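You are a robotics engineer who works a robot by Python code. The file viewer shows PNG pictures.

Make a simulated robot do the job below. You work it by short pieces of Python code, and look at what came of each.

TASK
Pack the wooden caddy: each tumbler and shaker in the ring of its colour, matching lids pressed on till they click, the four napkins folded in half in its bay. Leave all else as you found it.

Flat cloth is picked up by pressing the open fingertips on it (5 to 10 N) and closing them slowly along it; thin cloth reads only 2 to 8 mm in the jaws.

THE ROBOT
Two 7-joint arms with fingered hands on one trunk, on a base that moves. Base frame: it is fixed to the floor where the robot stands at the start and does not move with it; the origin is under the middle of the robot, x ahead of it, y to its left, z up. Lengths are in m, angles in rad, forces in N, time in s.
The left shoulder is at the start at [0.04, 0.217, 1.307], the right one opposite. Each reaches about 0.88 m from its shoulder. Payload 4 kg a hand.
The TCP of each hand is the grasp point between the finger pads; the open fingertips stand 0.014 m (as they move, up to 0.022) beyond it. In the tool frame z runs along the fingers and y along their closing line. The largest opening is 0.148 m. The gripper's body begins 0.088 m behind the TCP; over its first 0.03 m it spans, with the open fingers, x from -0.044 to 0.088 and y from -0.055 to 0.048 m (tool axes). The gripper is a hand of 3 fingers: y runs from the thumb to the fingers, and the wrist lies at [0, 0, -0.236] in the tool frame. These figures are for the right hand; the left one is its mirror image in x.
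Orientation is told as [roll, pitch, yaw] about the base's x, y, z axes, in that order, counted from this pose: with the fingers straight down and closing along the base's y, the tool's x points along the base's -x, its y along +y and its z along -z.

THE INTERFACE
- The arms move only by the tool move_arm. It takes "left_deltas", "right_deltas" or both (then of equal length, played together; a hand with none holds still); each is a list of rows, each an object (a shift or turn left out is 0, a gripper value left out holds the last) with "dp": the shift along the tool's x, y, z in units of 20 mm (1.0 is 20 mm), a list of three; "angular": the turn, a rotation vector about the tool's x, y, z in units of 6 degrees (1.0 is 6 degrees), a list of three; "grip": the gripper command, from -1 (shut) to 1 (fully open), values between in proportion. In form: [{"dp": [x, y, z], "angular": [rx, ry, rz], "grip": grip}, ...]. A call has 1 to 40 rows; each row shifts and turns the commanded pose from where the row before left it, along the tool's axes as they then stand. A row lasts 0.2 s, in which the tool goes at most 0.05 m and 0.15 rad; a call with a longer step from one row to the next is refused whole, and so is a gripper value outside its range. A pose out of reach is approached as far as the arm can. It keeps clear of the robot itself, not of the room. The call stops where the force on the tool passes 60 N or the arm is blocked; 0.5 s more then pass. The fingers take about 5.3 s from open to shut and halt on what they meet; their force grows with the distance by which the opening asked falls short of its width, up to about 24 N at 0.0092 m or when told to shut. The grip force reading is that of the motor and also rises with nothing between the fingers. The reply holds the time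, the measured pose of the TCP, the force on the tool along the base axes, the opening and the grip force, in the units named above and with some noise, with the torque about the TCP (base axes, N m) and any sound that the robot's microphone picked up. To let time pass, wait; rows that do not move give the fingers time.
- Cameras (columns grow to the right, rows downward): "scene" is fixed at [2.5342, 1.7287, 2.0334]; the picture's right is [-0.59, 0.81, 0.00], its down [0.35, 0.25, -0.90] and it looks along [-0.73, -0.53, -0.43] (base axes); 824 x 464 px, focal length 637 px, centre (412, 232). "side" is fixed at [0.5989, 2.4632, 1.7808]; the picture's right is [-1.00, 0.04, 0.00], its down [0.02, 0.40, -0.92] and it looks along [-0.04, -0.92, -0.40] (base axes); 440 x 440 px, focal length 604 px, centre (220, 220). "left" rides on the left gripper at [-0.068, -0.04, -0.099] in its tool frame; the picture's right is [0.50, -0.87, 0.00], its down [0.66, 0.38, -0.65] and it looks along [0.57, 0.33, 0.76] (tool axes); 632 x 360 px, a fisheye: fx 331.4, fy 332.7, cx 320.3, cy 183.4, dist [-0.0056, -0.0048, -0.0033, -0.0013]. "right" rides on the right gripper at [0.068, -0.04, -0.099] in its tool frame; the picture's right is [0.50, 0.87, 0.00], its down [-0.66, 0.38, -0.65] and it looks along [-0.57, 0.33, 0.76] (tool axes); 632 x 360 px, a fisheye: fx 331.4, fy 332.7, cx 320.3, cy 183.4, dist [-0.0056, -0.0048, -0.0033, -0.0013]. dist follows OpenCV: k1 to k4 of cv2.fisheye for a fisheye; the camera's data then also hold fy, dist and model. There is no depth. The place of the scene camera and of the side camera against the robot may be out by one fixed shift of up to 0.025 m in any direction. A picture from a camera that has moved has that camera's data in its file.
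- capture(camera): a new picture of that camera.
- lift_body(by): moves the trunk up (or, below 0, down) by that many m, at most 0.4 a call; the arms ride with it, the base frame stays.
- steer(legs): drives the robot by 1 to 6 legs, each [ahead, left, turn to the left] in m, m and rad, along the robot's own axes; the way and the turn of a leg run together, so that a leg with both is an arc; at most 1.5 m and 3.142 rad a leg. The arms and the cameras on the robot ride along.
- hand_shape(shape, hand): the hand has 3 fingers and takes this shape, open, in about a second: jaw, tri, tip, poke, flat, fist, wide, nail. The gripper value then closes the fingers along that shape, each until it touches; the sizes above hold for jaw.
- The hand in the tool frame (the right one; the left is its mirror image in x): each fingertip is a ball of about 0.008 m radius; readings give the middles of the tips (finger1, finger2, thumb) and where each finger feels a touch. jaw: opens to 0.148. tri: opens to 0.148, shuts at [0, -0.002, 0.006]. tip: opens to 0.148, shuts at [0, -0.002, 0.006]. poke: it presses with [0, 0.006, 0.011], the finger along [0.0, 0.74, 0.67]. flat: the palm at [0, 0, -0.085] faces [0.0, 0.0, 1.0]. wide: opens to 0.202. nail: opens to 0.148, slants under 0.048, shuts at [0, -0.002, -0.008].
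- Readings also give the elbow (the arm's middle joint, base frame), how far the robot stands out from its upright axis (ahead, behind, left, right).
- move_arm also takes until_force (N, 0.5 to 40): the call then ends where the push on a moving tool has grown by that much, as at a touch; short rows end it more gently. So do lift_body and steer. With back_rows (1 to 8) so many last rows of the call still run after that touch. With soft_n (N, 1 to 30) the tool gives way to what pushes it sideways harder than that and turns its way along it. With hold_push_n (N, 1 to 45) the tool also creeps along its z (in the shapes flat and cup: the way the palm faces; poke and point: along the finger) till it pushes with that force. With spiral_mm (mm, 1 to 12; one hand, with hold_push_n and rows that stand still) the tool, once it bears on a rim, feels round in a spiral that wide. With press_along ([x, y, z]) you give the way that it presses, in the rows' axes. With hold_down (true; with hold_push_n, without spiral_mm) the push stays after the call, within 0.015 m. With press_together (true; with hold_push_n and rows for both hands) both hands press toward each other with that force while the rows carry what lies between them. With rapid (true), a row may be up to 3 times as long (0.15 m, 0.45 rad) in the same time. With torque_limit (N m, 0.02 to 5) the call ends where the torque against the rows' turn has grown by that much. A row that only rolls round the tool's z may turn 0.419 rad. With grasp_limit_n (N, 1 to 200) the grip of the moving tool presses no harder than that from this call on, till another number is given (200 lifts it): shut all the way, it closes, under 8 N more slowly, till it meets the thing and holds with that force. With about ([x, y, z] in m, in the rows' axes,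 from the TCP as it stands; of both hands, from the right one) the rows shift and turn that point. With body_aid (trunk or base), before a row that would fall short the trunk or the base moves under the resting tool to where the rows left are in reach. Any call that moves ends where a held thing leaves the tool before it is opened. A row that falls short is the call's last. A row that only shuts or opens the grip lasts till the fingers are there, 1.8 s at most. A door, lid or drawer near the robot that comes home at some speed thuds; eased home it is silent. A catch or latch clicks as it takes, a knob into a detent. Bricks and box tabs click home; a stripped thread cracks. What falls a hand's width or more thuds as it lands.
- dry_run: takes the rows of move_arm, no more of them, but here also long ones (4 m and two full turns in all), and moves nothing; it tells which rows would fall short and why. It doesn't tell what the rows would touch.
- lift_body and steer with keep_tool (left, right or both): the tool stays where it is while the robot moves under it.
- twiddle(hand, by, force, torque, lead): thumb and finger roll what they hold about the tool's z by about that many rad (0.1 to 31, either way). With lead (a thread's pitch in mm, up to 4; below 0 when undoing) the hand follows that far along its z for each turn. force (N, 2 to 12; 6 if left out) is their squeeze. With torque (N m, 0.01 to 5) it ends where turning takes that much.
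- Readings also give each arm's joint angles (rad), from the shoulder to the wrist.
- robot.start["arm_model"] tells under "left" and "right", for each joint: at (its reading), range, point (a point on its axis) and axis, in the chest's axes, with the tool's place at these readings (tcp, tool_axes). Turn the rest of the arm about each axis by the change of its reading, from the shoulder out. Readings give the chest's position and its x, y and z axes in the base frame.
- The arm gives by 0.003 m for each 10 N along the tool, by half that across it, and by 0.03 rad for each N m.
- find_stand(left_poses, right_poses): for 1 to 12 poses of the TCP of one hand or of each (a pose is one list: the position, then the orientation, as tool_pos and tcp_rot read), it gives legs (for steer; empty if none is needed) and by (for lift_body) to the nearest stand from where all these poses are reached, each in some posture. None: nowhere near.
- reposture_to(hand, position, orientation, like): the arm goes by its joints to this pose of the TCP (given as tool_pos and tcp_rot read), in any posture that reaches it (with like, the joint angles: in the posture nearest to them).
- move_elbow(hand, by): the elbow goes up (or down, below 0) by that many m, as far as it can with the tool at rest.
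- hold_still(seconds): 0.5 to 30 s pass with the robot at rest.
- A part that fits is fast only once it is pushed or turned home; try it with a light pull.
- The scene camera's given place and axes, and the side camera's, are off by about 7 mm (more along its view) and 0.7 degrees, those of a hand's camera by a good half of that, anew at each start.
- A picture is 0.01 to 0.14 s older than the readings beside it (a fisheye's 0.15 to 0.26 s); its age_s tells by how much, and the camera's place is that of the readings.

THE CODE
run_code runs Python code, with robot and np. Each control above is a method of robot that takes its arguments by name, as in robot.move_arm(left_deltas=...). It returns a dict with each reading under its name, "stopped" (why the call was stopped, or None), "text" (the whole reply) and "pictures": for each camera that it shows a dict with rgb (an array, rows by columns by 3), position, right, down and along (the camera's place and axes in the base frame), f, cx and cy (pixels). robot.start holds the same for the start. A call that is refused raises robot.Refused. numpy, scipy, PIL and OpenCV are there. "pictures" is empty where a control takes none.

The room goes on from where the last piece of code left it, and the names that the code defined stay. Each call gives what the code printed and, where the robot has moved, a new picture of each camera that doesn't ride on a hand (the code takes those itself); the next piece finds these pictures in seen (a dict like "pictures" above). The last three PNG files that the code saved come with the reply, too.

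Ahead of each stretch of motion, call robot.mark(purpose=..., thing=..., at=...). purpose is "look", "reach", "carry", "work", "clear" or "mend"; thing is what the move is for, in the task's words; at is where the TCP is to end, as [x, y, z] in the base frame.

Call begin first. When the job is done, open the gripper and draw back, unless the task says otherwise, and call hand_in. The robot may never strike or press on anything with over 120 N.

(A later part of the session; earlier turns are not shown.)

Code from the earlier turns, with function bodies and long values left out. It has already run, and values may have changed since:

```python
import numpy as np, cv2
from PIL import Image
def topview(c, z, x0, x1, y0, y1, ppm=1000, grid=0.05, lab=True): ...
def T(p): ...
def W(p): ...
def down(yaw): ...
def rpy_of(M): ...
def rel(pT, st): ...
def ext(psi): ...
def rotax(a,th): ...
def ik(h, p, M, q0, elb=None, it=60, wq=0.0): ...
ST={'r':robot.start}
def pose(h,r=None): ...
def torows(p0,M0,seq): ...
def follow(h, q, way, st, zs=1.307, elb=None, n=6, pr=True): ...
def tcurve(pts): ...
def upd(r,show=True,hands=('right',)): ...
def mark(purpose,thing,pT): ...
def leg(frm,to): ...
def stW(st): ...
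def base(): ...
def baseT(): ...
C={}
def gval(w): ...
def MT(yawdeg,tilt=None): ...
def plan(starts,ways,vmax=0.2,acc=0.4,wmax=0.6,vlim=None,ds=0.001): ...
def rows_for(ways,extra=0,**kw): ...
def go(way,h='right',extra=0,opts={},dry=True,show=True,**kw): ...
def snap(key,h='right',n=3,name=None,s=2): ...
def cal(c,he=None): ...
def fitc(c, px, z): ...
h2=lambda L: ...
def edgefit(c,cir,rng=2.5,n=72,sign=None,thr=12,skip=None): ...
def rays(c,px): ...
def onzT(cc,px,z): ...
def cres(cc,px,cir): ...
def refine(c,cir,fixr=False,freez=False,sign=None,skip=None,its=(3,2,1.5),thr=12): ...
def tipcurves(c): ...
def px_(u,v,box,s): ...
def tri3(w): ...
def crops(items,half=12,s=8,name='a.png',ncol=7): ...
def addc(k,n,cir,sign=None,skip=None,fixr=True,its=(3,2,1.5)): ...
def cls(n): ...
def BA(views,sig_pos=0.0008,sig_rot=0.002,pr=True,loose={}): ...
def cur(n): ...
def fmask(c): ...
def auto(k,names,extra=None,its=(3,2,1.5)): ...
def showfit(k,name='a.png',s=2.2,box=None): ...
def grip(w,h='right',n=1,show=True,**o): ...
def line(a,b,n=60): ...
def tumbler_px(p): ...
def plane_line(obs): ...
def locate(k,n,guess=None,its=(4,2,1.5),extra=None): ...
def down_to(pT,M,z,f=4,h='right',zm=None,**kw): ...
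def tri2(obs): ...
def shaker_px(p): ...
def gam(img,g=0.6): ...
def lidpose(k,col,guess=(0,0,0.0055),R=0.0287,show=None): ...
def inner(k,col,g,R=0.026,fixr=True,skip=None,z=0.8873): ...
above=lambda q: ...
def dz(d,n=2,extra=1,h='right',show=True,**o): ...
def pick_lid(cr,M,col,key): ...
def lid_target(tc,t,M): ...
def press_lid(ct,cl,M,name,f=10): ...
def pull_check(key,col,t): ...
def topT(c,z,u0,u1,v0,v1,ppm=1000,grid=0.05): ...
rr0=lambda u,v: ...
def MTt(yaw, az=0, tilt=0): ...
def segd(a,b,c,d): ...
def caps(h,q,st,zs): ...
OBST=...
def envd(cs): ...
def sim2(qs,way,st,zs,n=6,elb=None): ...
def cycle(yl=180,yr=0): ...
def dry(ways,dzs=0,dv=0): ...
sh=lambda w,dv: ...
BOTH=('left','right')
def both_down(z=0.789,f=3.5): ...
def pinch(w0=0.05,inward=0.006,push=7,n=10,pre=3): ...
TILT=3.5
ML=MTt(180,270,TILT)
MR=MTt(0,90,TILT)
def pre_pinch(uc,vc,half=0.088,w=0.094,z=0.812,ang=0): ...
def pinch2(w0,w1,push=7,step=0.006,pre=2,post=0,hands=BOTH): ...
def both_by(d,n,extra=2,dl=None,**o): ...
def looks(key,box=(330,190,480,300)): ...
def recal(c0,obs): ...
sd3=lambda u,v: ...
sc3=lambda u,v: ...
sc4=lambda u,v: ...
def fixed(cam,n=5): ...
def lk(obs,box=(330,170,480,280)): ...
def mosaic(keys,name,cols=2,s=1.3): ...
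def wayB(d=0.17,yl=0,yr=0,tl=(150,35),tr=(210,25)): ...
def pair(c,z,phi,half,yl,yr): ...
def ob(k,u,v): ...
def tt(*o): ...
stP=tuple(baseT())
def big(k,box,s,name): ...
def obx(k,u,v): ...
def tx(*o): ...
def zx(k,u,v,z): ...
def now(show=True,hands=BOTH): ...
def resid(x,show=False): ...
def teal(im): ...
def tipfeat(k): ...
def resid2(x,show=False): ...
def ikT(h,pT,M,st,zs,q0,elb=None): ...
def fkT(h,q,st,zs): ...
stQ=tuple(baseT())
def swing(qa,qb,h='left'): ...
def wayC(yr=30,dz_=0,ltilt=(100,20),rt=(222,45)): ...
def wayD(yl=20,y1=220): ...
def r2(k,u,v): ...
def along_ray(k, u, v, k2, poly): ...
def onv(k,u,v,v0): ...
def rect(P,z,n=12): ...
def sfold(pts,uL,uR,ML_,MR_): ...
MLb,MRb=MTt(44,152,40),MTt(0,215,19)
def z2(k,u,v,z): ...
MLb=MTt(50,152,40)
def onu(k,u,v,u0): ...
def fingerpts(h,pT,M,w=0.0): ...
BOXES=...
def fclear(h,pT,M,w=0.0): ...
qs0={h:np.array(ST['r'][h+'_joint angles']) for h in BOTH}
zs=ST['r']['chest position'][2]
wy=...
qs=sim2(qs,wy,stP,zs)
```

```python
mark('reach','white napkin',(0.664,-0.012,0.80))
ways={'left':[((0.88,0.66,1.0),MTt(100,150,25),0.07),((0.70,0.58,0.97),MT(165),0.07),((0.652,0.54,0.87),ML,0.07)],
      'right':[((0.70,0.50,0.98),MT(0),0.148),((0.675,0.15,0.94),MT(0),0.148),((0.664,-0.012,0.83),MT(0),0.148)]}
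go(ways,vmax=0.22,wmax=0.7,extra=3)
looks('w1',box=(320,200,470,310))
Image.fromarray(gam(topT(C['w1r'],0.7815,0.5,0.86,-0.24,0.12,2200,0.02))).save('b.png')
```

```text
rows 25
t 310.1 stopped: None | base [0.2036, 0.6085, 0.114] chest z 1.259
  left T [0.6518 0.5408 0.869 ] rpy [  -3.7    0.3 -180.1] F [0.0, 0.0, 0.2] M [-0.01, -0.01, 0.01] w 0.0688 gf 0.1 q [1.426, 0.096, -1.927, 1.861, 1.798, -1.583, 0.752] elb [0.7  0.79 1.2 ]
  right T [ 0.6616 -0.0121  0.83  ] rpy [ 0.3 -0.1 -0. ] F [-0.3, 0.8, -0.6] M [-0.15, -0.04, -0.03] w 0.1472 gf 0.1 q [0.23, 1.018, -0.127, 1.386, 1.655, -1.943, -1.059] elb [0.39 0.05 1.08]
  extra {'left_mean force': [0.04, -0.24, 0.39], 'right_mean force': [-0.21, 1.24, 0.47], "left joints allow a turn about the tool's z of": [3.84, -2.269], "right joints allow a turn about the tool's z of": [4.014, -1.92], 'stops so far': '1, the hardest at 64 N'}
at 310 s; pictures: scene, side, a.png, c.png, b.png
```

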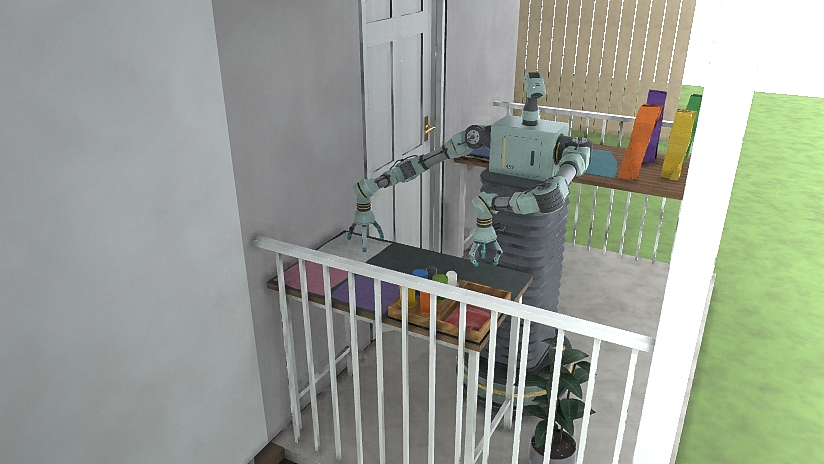

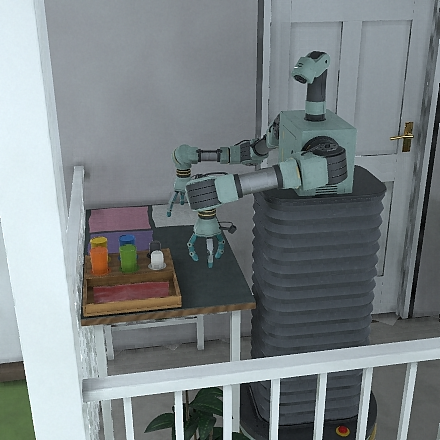

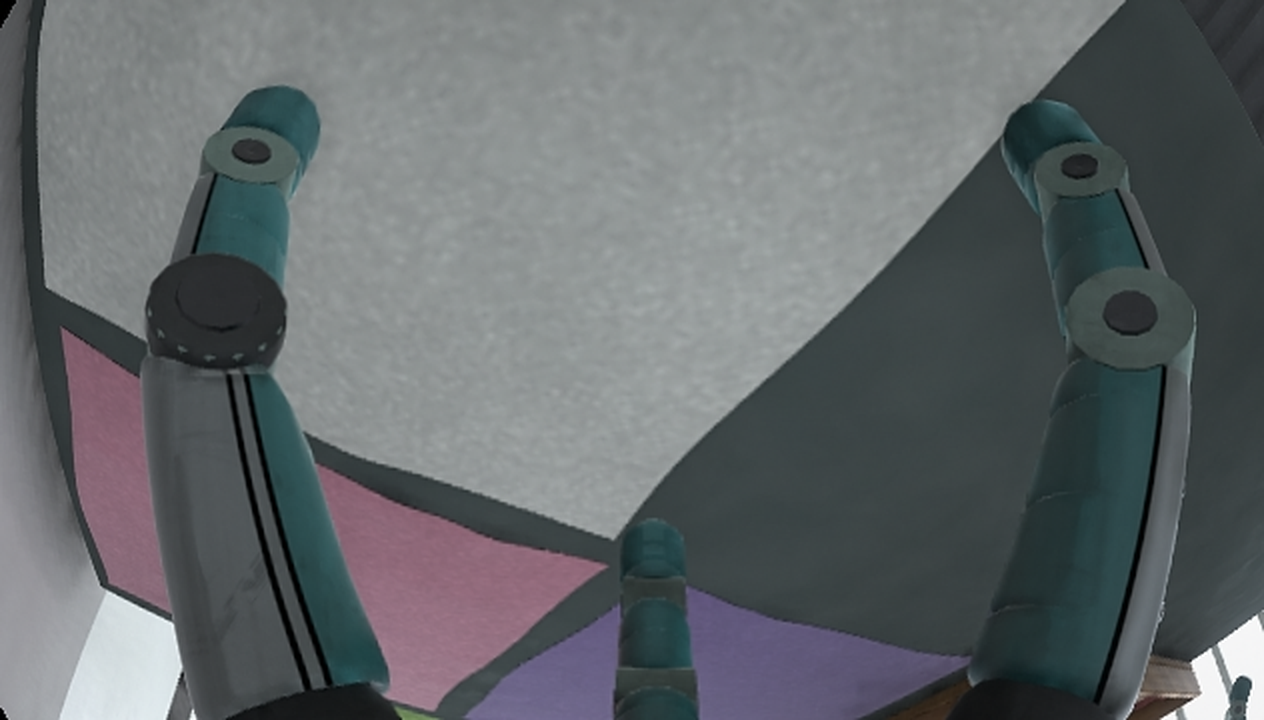

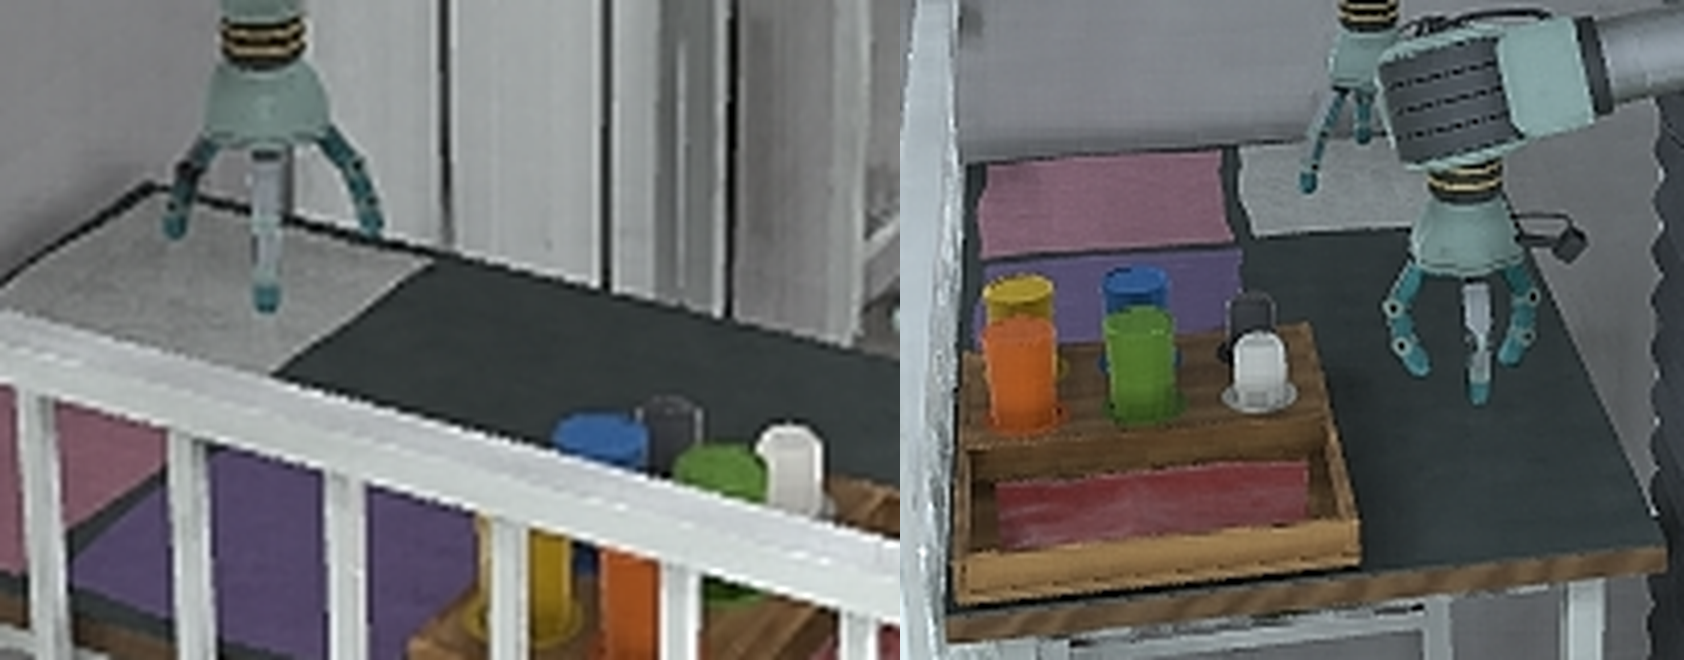

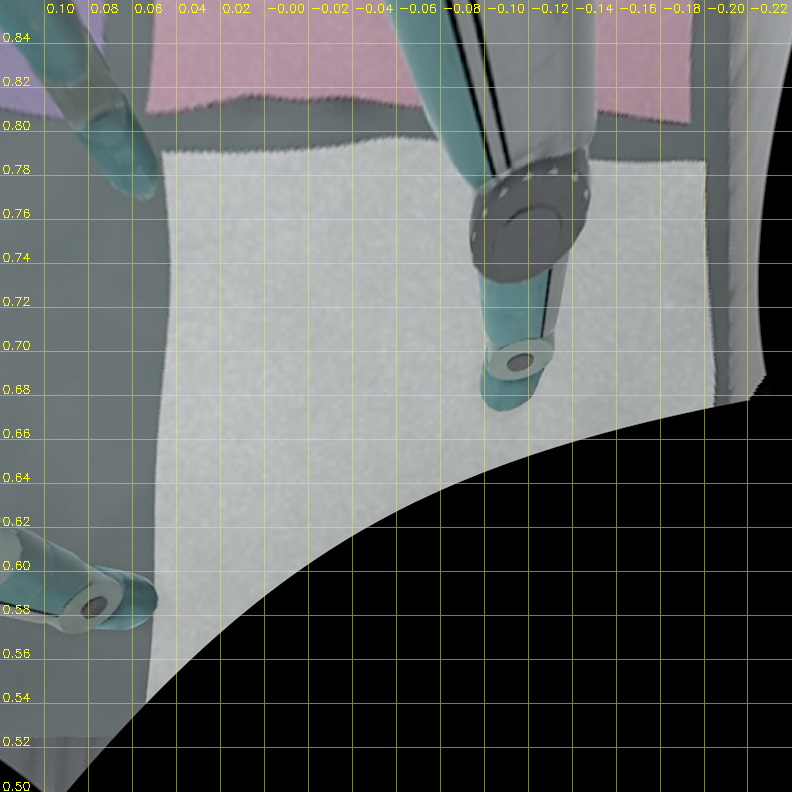

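```python
import inspect
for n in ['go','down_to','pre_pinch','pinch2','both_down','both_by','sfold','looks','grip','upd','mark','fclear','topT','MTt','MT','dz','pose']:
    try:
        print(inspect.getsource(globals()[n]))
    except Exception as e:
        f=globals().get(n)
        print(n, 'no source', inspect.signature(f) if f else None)
looks('w0',None) if False else None
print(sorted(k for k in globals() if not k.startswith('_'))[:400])
```

```text
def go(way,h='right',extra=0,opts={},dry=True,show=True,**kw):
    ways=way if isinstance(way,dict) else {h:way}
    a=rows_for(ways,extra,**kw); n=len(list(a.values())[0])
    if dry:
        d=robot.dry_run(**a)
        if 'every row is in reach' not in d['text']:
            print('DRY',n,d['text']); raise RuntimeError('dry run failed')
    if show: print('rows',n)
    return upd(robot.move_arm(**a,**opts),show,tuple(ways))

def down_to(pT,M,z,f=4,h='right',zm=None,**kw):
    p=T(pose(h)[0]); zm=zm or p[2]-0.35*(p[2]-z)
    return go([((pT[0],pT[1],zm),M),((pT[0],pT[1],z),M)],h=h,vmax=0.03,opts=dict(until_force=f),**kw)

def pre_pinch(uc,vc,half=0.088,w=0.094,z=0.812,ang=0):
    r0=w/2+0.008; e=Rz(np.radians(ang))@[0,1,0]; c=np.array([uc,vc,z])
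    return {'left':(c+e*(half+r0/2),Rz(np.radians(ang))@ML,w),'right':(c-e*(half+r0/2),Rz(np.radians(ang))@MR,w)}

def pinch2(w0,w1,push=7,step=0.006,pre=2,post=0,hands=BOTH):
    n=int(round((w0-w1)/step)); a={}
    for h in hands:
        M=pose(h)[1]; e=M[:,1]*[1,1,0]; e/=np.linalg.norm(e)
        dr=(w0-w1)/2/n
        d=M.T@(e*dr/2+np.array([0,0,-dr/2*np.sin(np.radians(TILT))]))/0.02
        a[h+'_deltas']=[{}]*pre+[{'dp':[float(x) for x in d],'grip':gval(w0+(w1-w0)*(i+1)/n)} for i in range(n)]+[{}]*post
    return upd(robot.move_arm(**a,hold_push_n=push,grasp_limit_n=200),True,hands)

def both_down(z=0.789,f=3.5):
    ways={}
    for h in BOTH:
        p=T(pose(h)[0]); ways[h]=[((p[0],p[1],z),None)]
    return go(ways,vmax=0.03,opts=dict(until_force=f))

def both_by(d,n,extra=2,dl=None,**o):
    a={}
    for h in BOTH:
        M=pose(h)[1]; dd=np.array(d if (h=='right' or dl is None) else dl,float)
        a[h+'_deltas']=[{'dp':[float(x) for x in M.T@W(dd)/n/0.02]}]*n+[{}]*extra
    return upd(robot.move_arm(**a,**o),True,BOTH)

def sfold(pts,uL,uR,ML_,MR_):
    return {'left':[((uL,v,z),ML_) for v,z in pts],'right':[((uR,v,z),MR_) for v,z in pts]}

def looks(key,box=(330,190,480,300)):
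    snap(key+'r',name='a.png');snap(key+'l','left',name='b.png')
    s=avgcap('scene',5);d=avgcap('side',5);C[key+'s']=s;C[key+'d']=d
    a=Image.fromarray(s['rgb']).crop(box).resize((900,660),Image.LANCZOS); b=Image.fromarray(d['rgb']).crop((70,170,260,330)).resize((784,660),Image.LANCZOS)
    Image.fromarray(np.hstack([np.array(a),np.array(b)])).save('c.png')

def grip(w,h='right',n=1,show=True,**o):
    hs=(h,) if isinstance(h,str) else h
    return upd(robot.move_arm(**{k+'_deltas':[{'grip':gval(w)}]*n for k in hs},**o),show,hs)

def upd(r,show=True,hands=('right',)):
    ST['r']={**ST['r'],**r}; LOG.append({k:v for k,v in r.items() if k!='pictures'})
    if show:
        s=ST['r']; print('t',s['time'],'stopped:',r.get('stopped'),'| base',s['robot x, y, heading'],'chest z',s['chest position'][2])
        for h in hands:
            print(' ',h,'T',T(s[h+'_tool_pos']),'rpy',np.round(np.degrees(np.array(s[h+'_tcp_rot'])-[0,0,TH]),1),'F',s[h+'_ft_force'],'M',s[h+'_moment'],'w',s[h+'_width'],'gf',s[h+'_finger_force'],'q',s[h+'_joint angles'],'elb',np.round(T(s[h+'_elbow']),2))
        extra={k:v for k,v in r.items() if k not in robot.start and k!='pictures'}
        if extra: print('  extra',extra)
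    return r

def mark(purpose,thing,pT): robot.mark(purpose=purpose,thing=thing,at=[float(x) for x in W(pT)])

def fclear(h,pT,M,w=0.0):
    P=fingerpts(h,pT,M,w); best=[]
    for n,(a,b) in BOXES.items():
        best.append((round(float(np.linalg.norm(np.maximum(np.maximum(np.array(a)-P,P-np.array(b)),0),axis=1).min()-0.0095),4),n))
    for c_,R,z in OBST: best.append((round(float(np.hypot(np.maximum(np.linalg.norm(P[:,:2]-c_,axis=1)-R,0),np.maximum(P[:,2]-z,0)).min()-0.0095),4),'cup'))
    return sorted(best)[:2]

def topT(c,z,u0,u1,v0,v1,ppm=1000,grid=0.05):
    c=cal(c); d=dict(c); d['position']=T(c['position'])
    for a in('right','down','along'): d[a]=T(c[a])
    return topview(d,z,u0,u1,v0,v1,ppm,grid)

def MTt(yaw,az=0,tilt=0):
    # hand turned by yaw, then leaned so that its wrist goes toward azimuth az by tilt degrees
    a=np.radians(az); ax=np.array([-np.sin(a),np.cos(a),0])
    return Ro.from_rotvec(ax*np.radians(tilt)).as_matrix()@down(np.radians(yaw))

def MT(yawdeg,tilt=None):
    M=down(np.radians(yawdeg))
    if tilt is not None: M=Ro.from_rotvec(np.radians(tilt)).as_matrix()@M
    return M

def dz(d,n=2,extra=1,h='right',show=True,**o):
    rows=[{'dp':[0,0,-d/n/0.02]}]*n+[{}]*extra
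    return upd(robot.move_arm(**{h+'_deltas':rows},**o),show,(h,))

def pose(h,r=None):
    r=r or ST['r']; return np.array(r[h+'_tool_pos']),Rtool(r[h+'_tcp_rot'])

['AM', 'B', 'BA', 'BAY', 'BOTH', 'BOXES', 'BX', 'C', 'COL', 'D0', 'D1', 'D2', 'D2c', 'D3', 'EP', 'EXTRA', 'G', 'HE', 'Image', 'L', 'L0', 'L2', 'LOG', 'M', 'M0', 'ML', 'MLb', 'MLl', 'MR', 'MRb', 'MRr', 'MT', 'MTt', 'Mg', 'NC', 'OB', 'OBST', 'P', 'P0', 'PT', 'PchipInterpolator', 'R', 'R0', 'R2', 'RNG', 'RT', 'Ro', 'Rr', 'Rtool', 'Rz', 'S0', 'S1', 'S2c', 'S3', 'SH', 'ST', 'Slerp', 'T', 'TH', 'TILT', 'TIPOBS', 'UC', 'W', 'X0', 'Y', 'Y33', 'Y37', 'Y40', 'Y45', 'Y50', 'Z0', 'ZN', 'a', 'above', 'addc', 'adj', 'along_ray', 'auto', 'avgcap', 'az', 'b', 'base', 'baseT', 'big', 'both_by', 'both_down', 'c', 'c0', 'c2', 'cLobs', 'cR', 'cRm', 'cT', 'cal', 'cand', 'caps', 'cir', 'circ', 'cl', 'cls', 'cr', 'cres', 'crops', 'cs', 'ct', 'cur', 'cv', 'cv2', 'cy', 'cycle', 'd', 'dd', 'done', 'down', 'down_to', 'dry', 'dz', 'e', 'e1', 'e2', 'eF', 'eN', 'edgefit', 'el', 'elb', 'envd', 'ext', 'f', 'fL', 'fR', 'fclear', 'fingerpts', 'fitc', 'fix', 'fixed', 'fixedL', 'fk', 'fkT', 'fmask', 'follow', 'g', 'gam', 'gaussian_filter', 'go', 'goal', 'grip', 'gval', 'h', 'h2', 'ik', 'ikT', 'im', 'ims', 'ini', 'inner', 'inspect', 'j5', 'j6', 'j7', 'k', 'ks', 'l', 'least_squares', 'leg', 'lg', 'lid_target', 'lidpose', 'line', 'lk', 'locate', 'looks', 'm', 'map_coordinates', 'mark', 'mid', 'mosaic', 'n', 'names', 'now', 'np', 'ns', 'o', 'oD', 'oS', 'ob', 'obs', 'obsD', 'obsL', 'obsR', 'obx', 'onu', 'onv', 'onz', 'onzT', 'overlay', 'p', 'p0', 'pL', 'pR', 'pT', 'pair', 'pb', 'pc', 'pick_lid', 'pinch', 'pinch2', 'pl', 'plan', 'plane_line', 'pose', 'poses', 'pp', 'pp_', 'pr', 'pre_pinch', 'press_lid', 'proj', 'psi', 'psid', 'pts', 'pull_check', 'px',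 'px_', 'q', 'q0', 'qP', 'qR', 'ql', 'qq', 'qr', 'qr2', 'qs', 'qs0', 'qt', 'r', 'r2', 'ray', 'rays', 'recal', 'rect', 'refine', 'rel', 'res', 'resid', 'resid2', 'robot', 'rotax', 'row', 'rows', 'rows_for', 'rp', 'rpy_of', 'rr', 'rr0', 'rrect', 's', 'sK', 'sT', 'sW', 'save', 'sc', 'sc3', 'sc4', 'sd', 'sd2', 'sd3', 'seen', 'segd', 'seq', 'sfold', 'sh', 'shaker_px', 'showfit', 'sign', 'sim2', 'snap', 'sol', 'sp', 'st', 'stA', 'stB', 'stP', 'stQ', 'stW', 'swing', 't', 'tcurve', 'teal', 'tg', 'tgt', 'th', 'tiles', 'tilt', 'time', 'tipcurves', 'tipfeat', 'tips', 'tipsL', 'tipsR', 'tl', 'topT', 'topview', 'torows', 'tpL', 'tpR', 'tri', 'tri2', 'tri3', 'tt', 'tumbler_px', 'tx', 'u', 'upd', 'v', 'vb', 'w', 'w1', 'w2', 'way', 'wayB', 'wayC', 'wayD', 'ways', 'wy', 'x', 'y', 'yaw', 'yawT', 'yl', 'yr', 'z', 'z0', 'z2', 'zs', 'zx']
at 310 s; pictures: none, as the robot has not moved
```

```python
print(TILT, ML, MR, BOXES, OBST)
looks('w0',(250,170,520,330))
upd(ST['r'],True,BOTH)
```

```text
3.5 [[ 1.     -0.      0.    ]
 [-0.     -0.9981  0.061 ]
 [ 0.     -0.061  -0.9981]] [[-1.     -0.     -0.    ]
 [ 0.      0.9981 -0.061 ]
 [ 0.     -0.061  -0.9981]] {'outer': ((0.765, 0.689, 0.78), (1.069, 0.697, 0.8205)), 'near': ((0.765, 0.341, 0.78), (0.774, 0.697, 0.8205)), 'far': ((1.062, 0.341, 0.78), (1.069, 0.697, 0.8205)), 'deck': ((0.765, 0.341, 0.78), (1.069, 0.524, 0.8205)), 'floor': ((0.765, 0.341, 0.7), (1.069, 0.697, 0.79)), 'rail': ((1.072, -0.3, 0.0), (1.12, 1.3, 0.98))} [((1.015, 0.391), 0.029, 0.901), ((0.918, 0.391), 0.029, 0.901), ((1.017, 0.476), 0.029, 0.901), ((0.918, 0.476), 0.029, 0.901), ((0.82, 0.39), 0.021, 0.871), ((0.82, 0.475), 0.021, 0.871)]
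t 310.1 stopped: None | base [0.2036, 0.6085, 0.114] chest z 1.259
  left T [0.6518 0.5408 0.869 ] rpy [  -3.7    0.3 -180.1] F [0.0, 0.0, 0.2] M [-0.01, -0.01, 0.01] w 0.0688 gf 0.1 q [1.426, 0.096, -1.927, 1.861, 1.798, -1.583, 0.752] elb [0.7  0.79 1.2 ]
  right T [ 0.6616 -0.0121  0.83  ] rpy [ 0.3 -0.1 -0. ] F [-0.3, 0.8, -0.6] M [-0.15, -0.04, -0.03] w 0.1472 gf 0.1 q [0.23, 1.018, -0.127, 1.386, 1.655, -1.943, -1.059] elb [0.39 0.05 1.08]
  extra {"right joints allow a turn about the tool's z of": [4.014, -1.92], 'left_mean force': [0.04, -0.24, 0.39], 'right_mean force': [-0.21, 1.24, 0.47], 'right_touch': [[0.0235, 0.0166, 0.0155], [-0.0248, 0.019, 0.0152], None], 'stopped in row 10 (right hand)': "the force on the tool changed by as much as was asked; the commanded pose now lies on the row's line, as far along as the tool got", 'stops so far': '1, the hardest at 64 N', 'stopped in row 18 (right hand)': 'the force on the tool passed its limit at 64 N (the readings are from after the stop); the commanded pose is now the measured one', 'stopped in row 9 (right hand)': "the force on the tool changed by as much as was asked; the commanded pose now lies on the row's line, as far along as the tool got", 'stopped in row 6 (right hand)': 'the held thing left the tool; the commanded pose is now the measured one', 'heard': 'snap', 'stopped in row 5 (right hand)': "the force on the tool changed by as much as was asked; the commanded pose now lies on the row's line, as far along as the tool got", "left joints allow a turn about the tool's z of": [3.84, -2.269], 'stopped in row 6 (left hand)': "the force on the tool changed by as much as was asked; the commanded pose now lies on the row's line, as far along as the tool got", 'stopped in row 4 (left hand)': "the force on the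 tool changed by as much as was asked; the commanded pose now lies on the row's line, as far along as the tool got", 'stopped in row 1 (right hand)': 'the held thing left the tool; the commanded pose is now the measured one', 'stopped in row 1 (left hand)': 'the held thing left the tool; the commanded pose is now the measured one', 'left_touch': [[-0.0205, 0.017, 0.0143], None, None], 'stopped in row 28 (left hand)': 'the held thing left the tool; the commanded pose is now the measured one', 'taken': ''}
at 310 s; pictures: a.png, b.png, c.png
```

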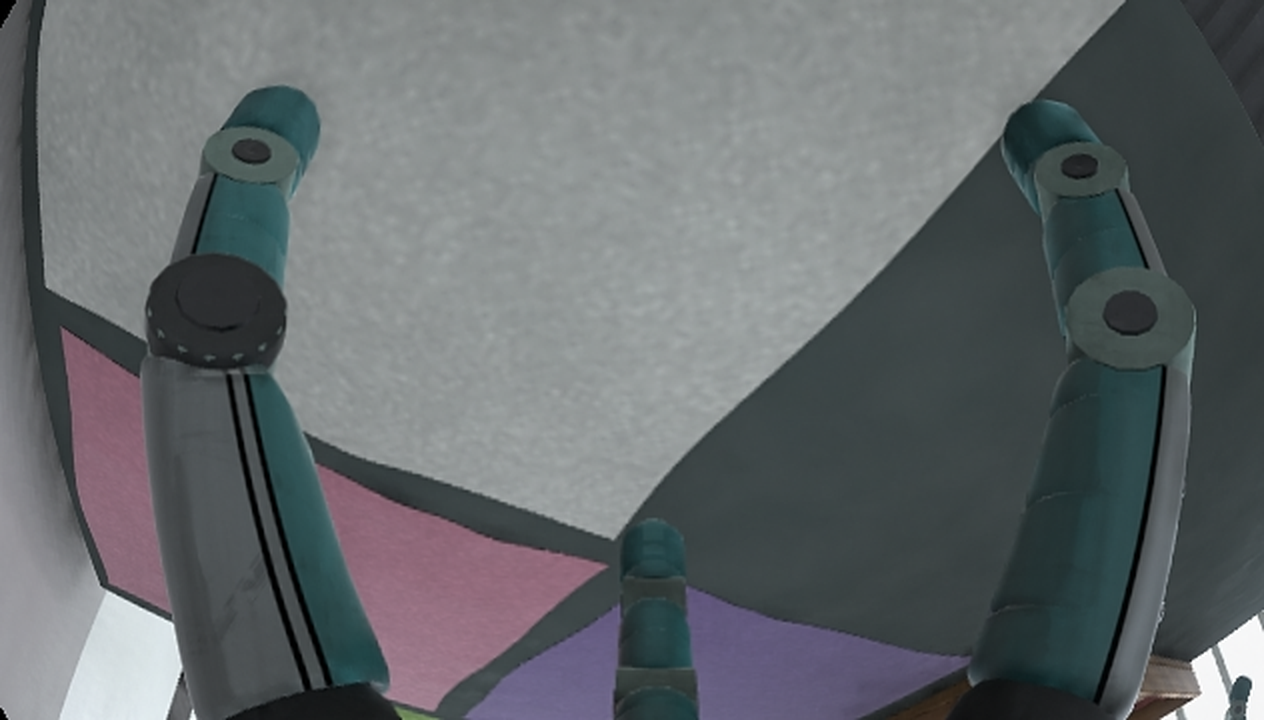

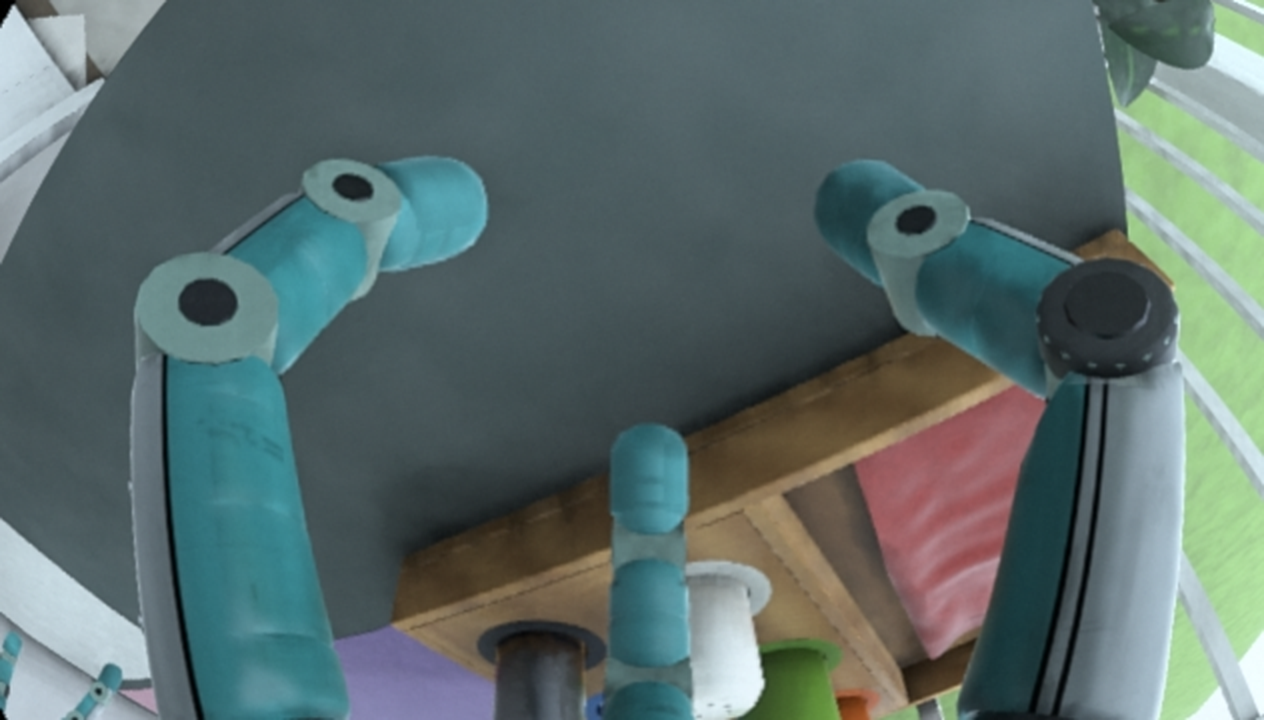

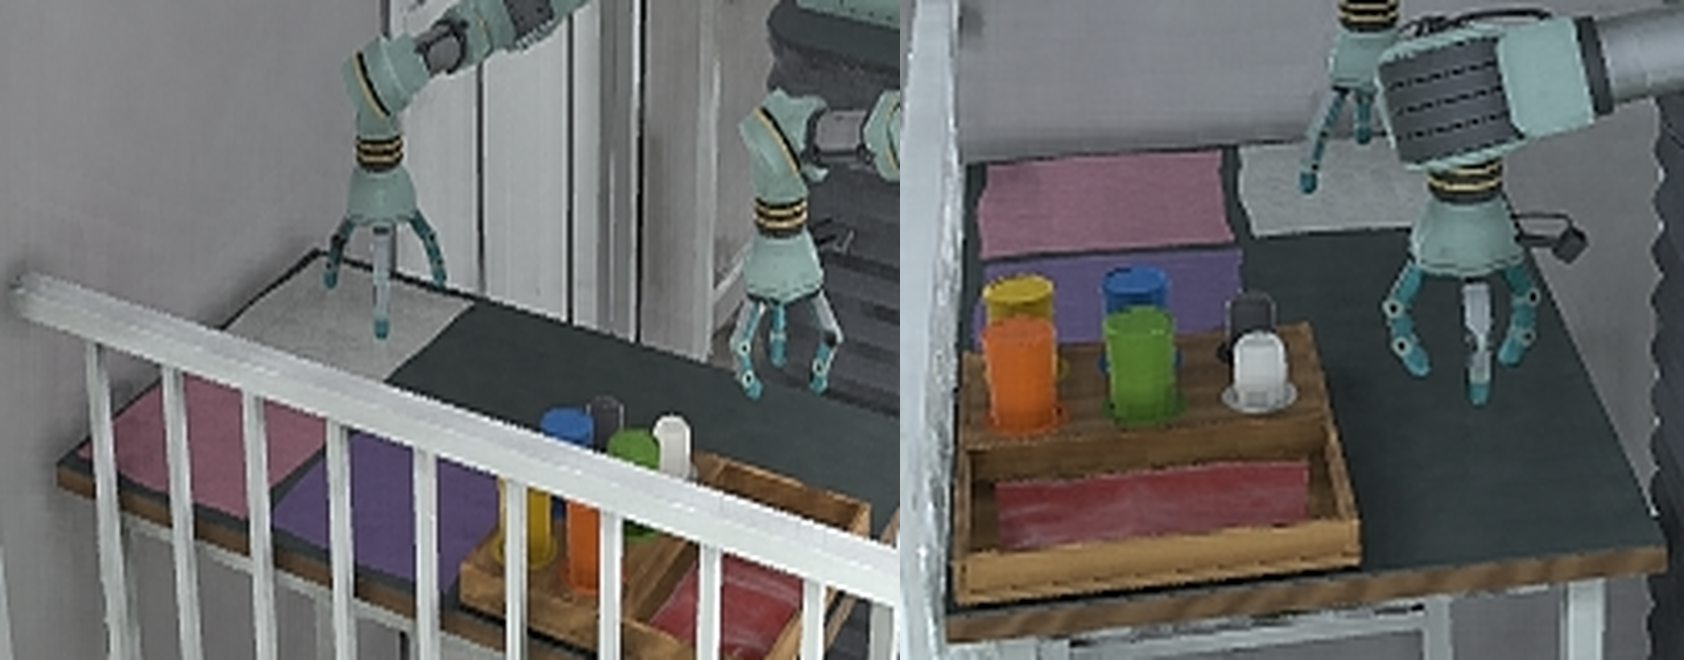

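```python
ST['r']={k:v for k,v in ST['r'].items() if not (k.startswith('stopped in') or k in('heard','left_touch','right_touch'))}
im=topT(C['w0r'],0.781,0.5,0.9,-0.25,0.15,2000,0.05)
print(type(im), getattr(im,'shape',None))
Image.fromarray(im).save('a.png')
p,M=pose('right'); tips=np.array(ST['r']['right_fingertips']); print(tips)
print([np.round(T(p+M@t),4) for t in tips])
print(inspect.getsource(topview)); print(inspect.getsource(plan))
```

```text
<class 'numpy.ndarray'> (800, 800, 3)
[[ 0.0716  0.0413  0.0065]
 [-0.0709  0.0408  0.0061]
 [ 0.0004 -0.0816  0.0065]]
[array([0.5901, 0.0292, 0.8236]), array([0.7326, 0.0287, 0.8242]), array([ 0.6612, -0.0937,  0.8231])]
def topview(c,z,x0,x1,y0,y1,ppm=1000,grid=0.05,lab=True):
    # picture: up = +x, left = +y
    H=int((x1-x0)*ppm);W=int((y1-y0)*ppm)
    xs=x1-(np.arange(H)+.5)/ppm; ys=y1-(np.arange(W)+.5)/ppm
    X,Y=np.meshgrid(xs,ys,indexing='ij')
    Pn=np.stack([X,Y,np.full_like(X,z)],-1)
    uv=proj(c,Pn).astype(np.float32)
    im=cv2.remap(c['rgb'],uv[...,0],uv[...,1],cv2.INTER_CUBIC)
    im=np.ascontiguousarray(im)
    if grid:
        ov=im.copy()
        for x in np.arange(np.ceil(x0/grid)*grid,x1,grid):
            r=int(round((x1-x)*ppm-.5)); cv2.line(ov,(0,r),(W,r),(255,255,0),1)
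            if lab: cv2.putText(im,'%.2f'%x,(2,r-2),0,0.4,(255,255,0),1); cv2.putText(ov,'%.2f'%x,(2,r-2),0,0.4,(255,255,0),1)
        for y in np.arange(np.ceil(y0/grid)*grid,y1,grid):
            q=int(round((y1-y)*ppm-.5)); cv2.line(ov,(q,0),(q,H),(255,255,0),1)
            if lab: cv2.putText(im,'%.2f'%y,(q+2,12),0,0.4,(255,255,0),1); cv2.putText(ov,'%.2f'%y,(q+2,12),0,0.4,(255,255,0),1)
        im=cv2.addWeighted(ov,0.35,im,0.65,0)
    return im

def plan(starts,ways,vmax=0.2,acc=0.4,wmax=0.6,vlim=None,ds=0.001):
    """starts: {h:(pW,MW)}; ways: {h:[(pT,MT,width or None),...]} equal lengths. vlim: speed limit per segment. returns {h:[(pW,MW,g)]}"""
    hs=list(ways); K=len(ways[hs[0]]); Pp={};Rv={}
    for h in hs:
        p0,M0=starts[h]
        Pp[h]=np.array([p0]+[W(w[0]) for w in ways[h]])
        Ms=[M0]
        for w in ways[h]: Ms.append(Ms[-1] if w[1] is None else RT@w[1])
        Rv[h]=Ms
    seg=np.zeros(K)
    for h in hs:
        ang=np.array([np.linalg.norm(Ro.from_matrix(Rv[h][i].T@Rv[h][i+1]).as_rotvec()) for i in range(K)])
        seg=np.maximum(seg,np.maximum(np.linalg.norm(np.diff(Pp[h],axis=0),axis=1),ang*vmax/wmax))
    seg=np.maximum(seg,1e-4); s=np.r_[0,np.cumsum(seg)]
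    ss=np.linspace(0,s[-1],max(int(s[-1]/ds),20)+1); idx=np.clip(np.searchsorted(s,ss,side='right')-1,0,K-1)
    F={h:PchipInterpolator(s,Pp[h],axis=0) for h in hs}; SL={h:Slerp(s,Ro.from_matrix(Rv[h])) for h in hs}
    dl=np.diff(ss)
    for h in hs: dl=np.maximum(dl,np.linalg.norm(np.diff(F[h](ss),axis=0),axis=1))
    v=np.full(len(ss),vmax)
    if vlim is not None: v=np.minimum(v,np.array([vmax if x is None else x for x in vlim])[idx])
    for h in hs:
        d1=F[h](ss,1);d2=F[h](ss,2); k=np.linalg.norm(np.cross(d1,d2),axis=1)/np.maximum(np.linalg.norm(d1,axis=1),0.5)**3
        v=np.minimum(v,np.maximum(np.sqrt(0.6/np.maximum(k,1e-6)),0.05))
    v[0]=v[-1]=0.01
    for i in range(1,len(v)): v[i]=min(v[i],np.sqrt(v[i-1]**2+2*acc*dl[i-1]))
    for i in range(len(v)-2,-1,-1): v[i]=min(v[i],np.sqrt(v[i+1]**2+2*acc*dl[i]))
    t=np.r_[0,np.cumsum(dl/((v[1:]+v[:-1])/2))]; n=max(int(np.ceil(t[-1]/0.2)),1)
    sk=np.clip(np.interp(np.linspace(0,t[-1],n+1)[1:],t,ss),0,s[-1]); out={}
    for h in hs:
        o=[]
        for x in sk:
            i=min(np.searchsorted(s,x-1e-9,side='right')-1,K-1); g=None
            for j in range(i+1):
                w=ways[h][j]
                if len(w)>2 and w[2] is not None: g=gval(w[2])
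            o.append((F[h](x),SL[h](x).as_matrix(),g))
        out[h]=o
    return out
at 310 s; pictures: a.png
```

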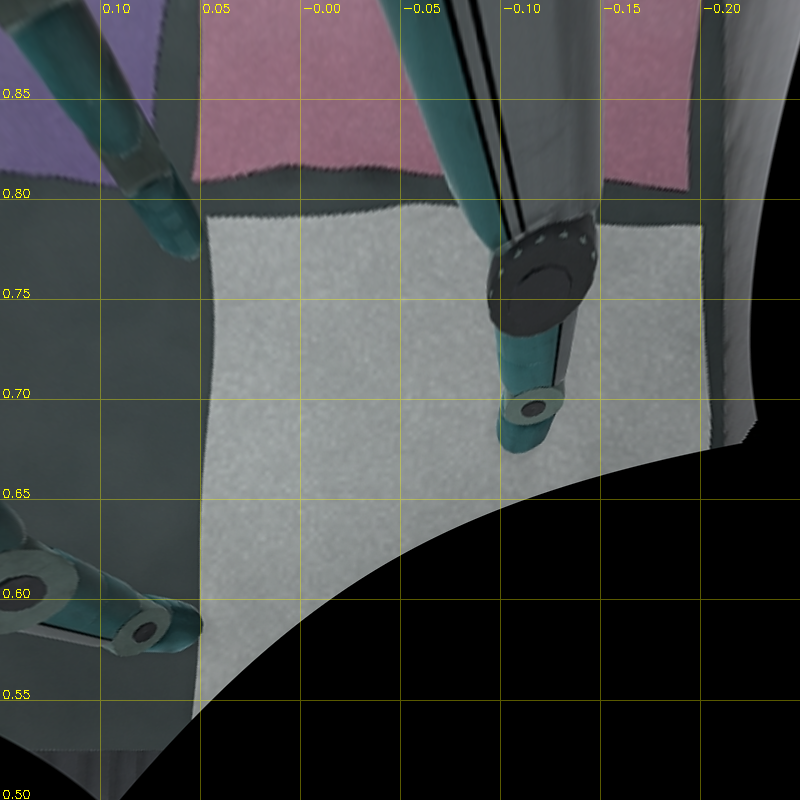

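```python
mark('reach','white napkin',(0.6616,-0.012,0.794))
r=down_to((0.6616,-0.012),MT(0),0.788,f=4,h='right')
print(r.get('right_touch'))
```

```text
rows 8
t 312.5 stopped: stopped in row 8 (right hand): the force on the tool changed by as much as was asked; the commanded pose now lies on the row's line, as far along as the tool got | base [0.2037, 0.6085, 0.114] chest z 1.2589
  right T [ 0.6616 -0.0118  0.7945] rpy [-0.2  0.  -0. ] F [0.1, 0.2, 0.8] M [-0.04, -0.06, -0.04] w 0.1472 gf 0.0 q [0.229, 0.96, -0.141, 1.314, 1.552, -1.861, -1.14] elb [0.39 0.06 1.06]
  extra {"right joints allow a turn about the tool's z of": [4.189, -1.745], 'stops so far': '1, the hardest at 64 N', 'stopped in row 8 (right hand)': "the force on the tool changed by as much as was asked; the commanded pose now lies on the row's line, as far along as the tool got"}
None
at 313 s; pictures: scene, side
```

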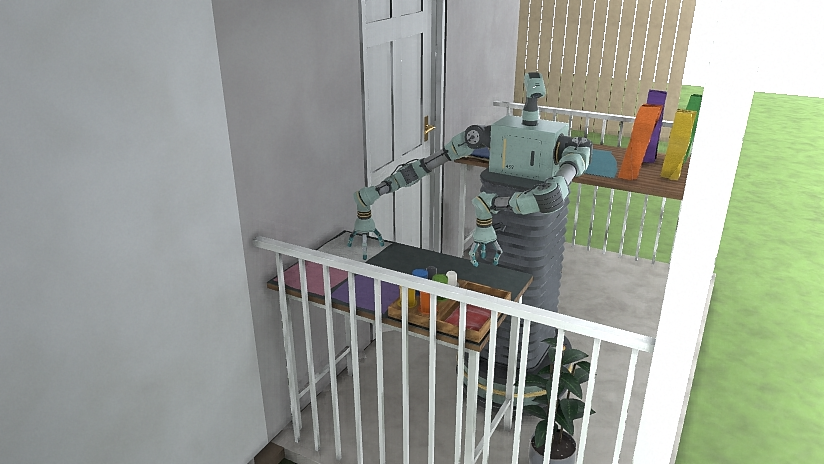

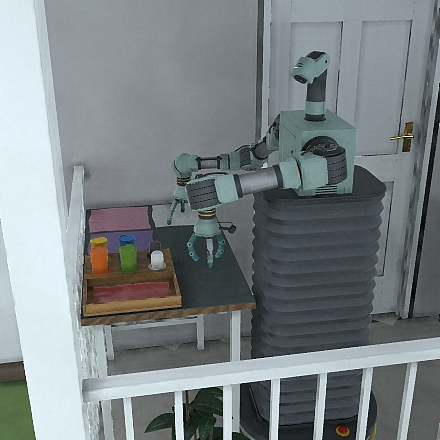

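```python
def slide(d,h='right',push=5,step=0.02,pre=2,post=1):
    M=pose(h)[1]; d=np.array(d,float); L=np.linalg.norm(d); n=max(int(np.ceil(L/step))+1,3)
    w=np.ones(n); w[0]=w[-1]=0.5; w/=w.sum()
    rows=[{}]*pre+[{'dp':[float(x) for x in M.T@W(d*k)/0.02]} for k in w]+[{}]*post
    return upd(robot.move_arm(**{h+'_deltas':rows},hold_push_n=push),True,(h,))
mark('carry','white napkin',(0.6616,0.255,0.794))
r=slide((0,0.08,0),post=2)
print(r.get('right_touch'))
looks('w1',(300,190,480,320))
Image.fromarray(topT(C['w1r'],0.781,0.5,0.9,-0.2,0.2,2000,0.05)).save('b.png')
```

```text
t 314.7 stopped: None | base [0.2037, 0.6085, 0.114] chest z 1.259
  right T [0.6621 0.0656 0.7941] rpy [-0.2  0.4  0.1] F [1.0, -2.6, 5.5] M [0.04, 0.1, 0.05] w 0.1472 gf 0.1 q [0.188, 0.946, -0.234, 1.567, 1.571, -1.913, -0.852] elb [0.38 0.06 1.05]
  extra {'left_mean force': [-0.25, -0.48, 0.29], 'right_mean force': [0.89, -2.91, 5.17], "right joints allow a turn about the tool's z of": [3.84, -2.094], 'stops so far': '1, the hardest at 64 N'}
None
at 315 s; pictures: scene, side, a.png, c.png, b.png
```

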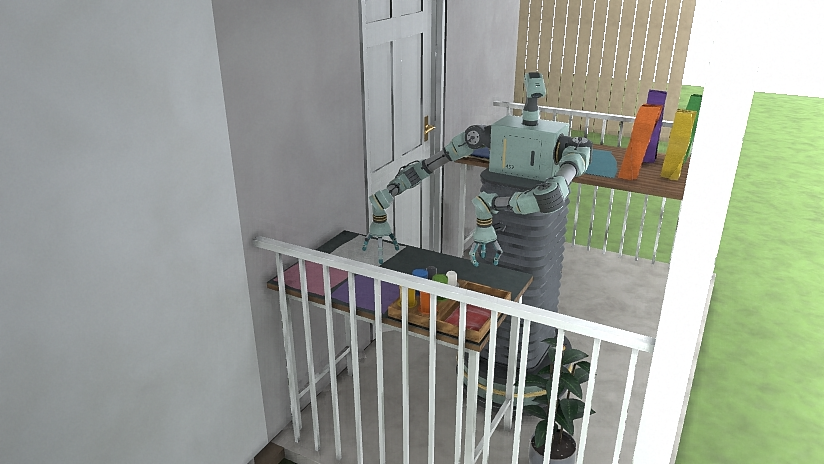

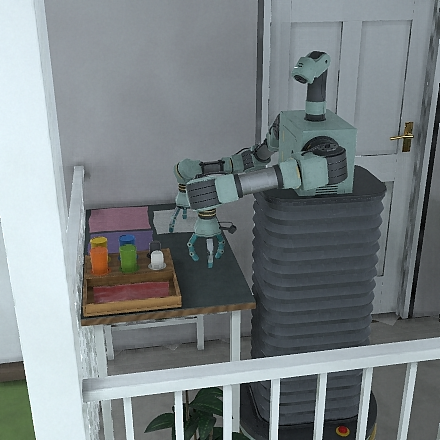

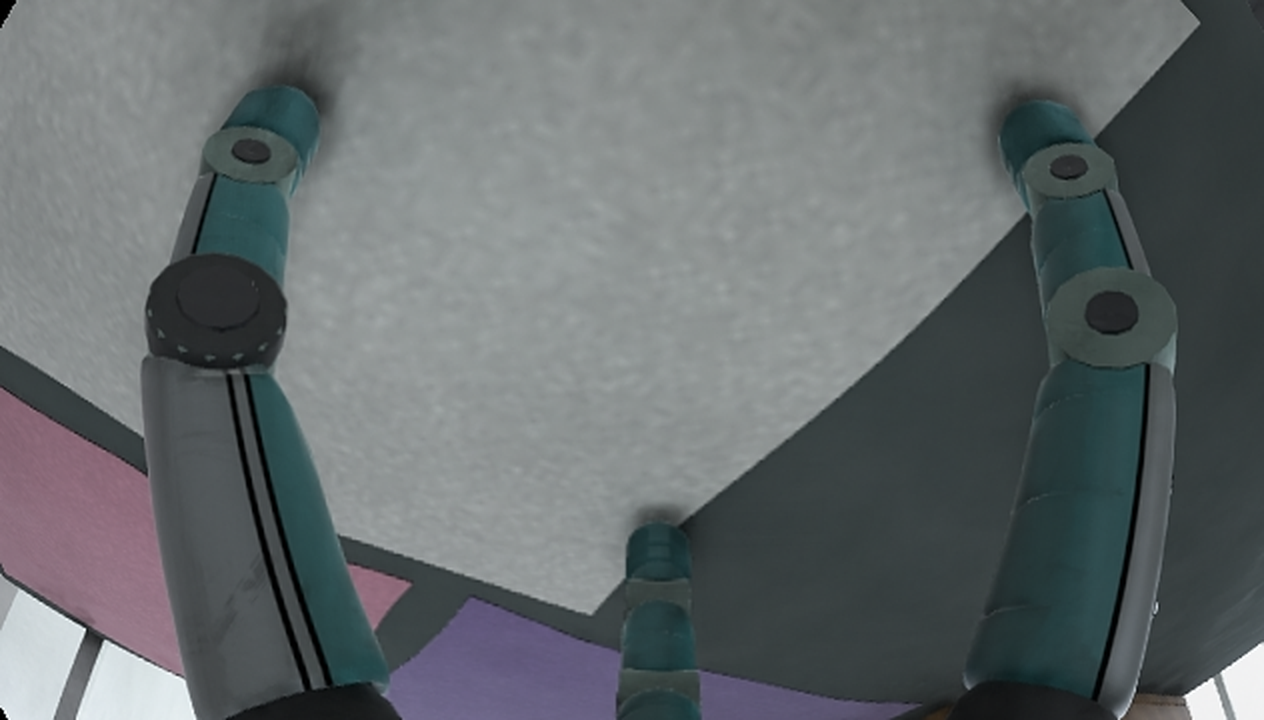

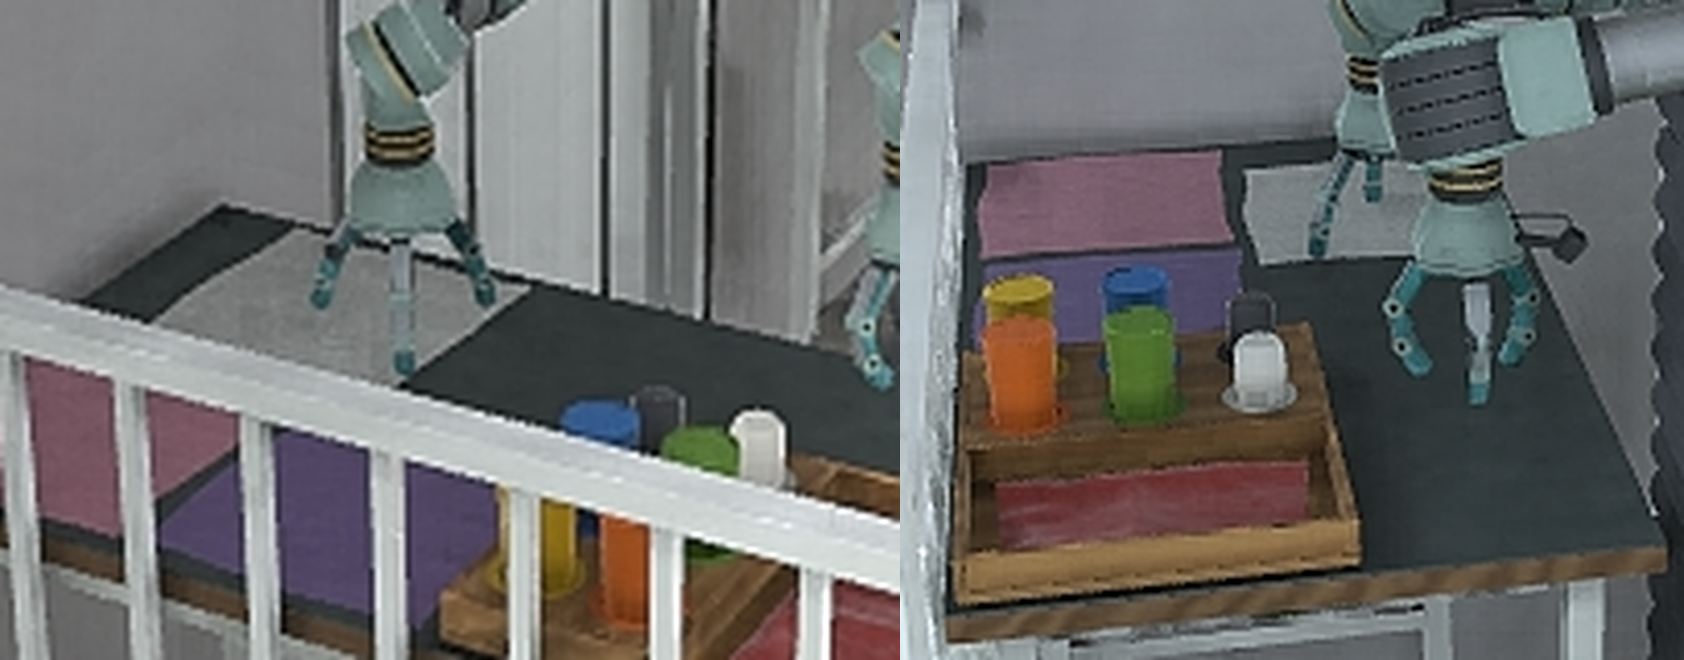

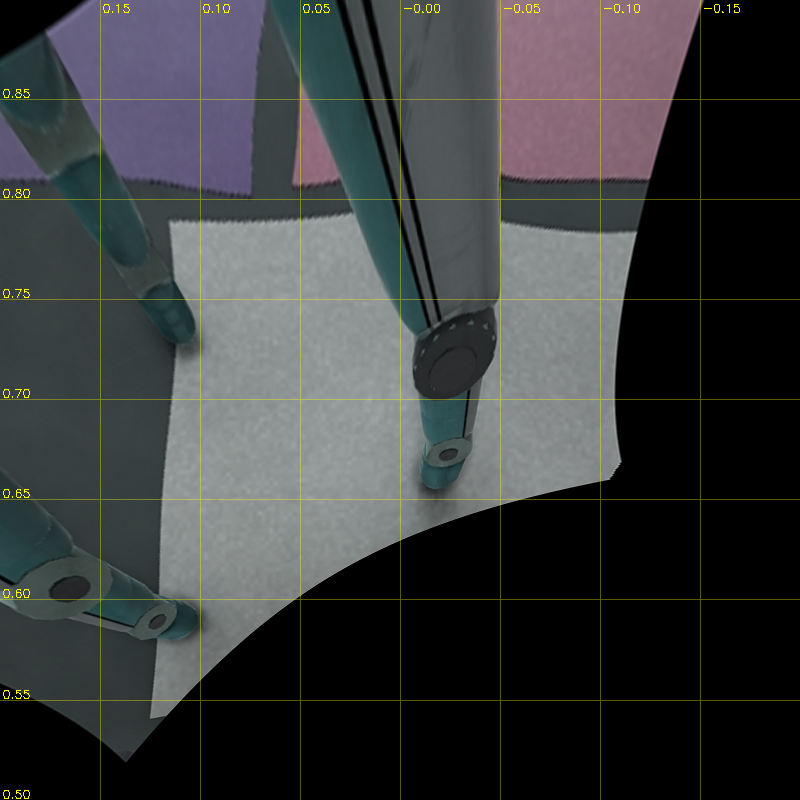

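```python
r=slide((0,0.09,0),pre=0,post=2,push=6)
looks('w2',(300,190,480,320))
Image.fromarray(topT(C['w2r'],0.781,0.5,0.9,-0.1,0.3,2000,0.05)).save('b.png')
p,M=pose('right'); print([np.round(T(p+M@t),4) for t in np.array(ST['r']['right_fingertips'])])
```

```text
t 317.0 stopped: None | base [0.2036, 0.6086, 0.114] chest z 1.259
  right T [0.6632 0.1576 0.793 ] rpy [-0.4  0.1 -0.3] F [0.8, -0.7, 3.6] M [0.01, 0.01, -0.14] w 0.1472 gf 0.0 q [0.227, 0.89, -0.387, 1.785, 1.559, -1.995, -0.527] elb [0.39 0.08 1.03]
  extra {'left_mean force': [-0.26, -0.44, 0.26], 'right_mean force': [0.18, -1.67, 3.47], 'right_touch': [[0.0709, 0.0418, 0.0132], [-0.0705, 0.0421, 0.0113], None], "right joints allow a turn about the tool's z of": [3.491, -2.443], 'stops so far': '1, the hardest at 64 N'}
[array([0.5925, 0.1998, 0.7862]), array([0.7344, 0.1998, 0.7877]), array([0.6625, 0.0748, 0.7896])]
at 317 s; pictures: scene, side, a.png, c.png, b.png
```

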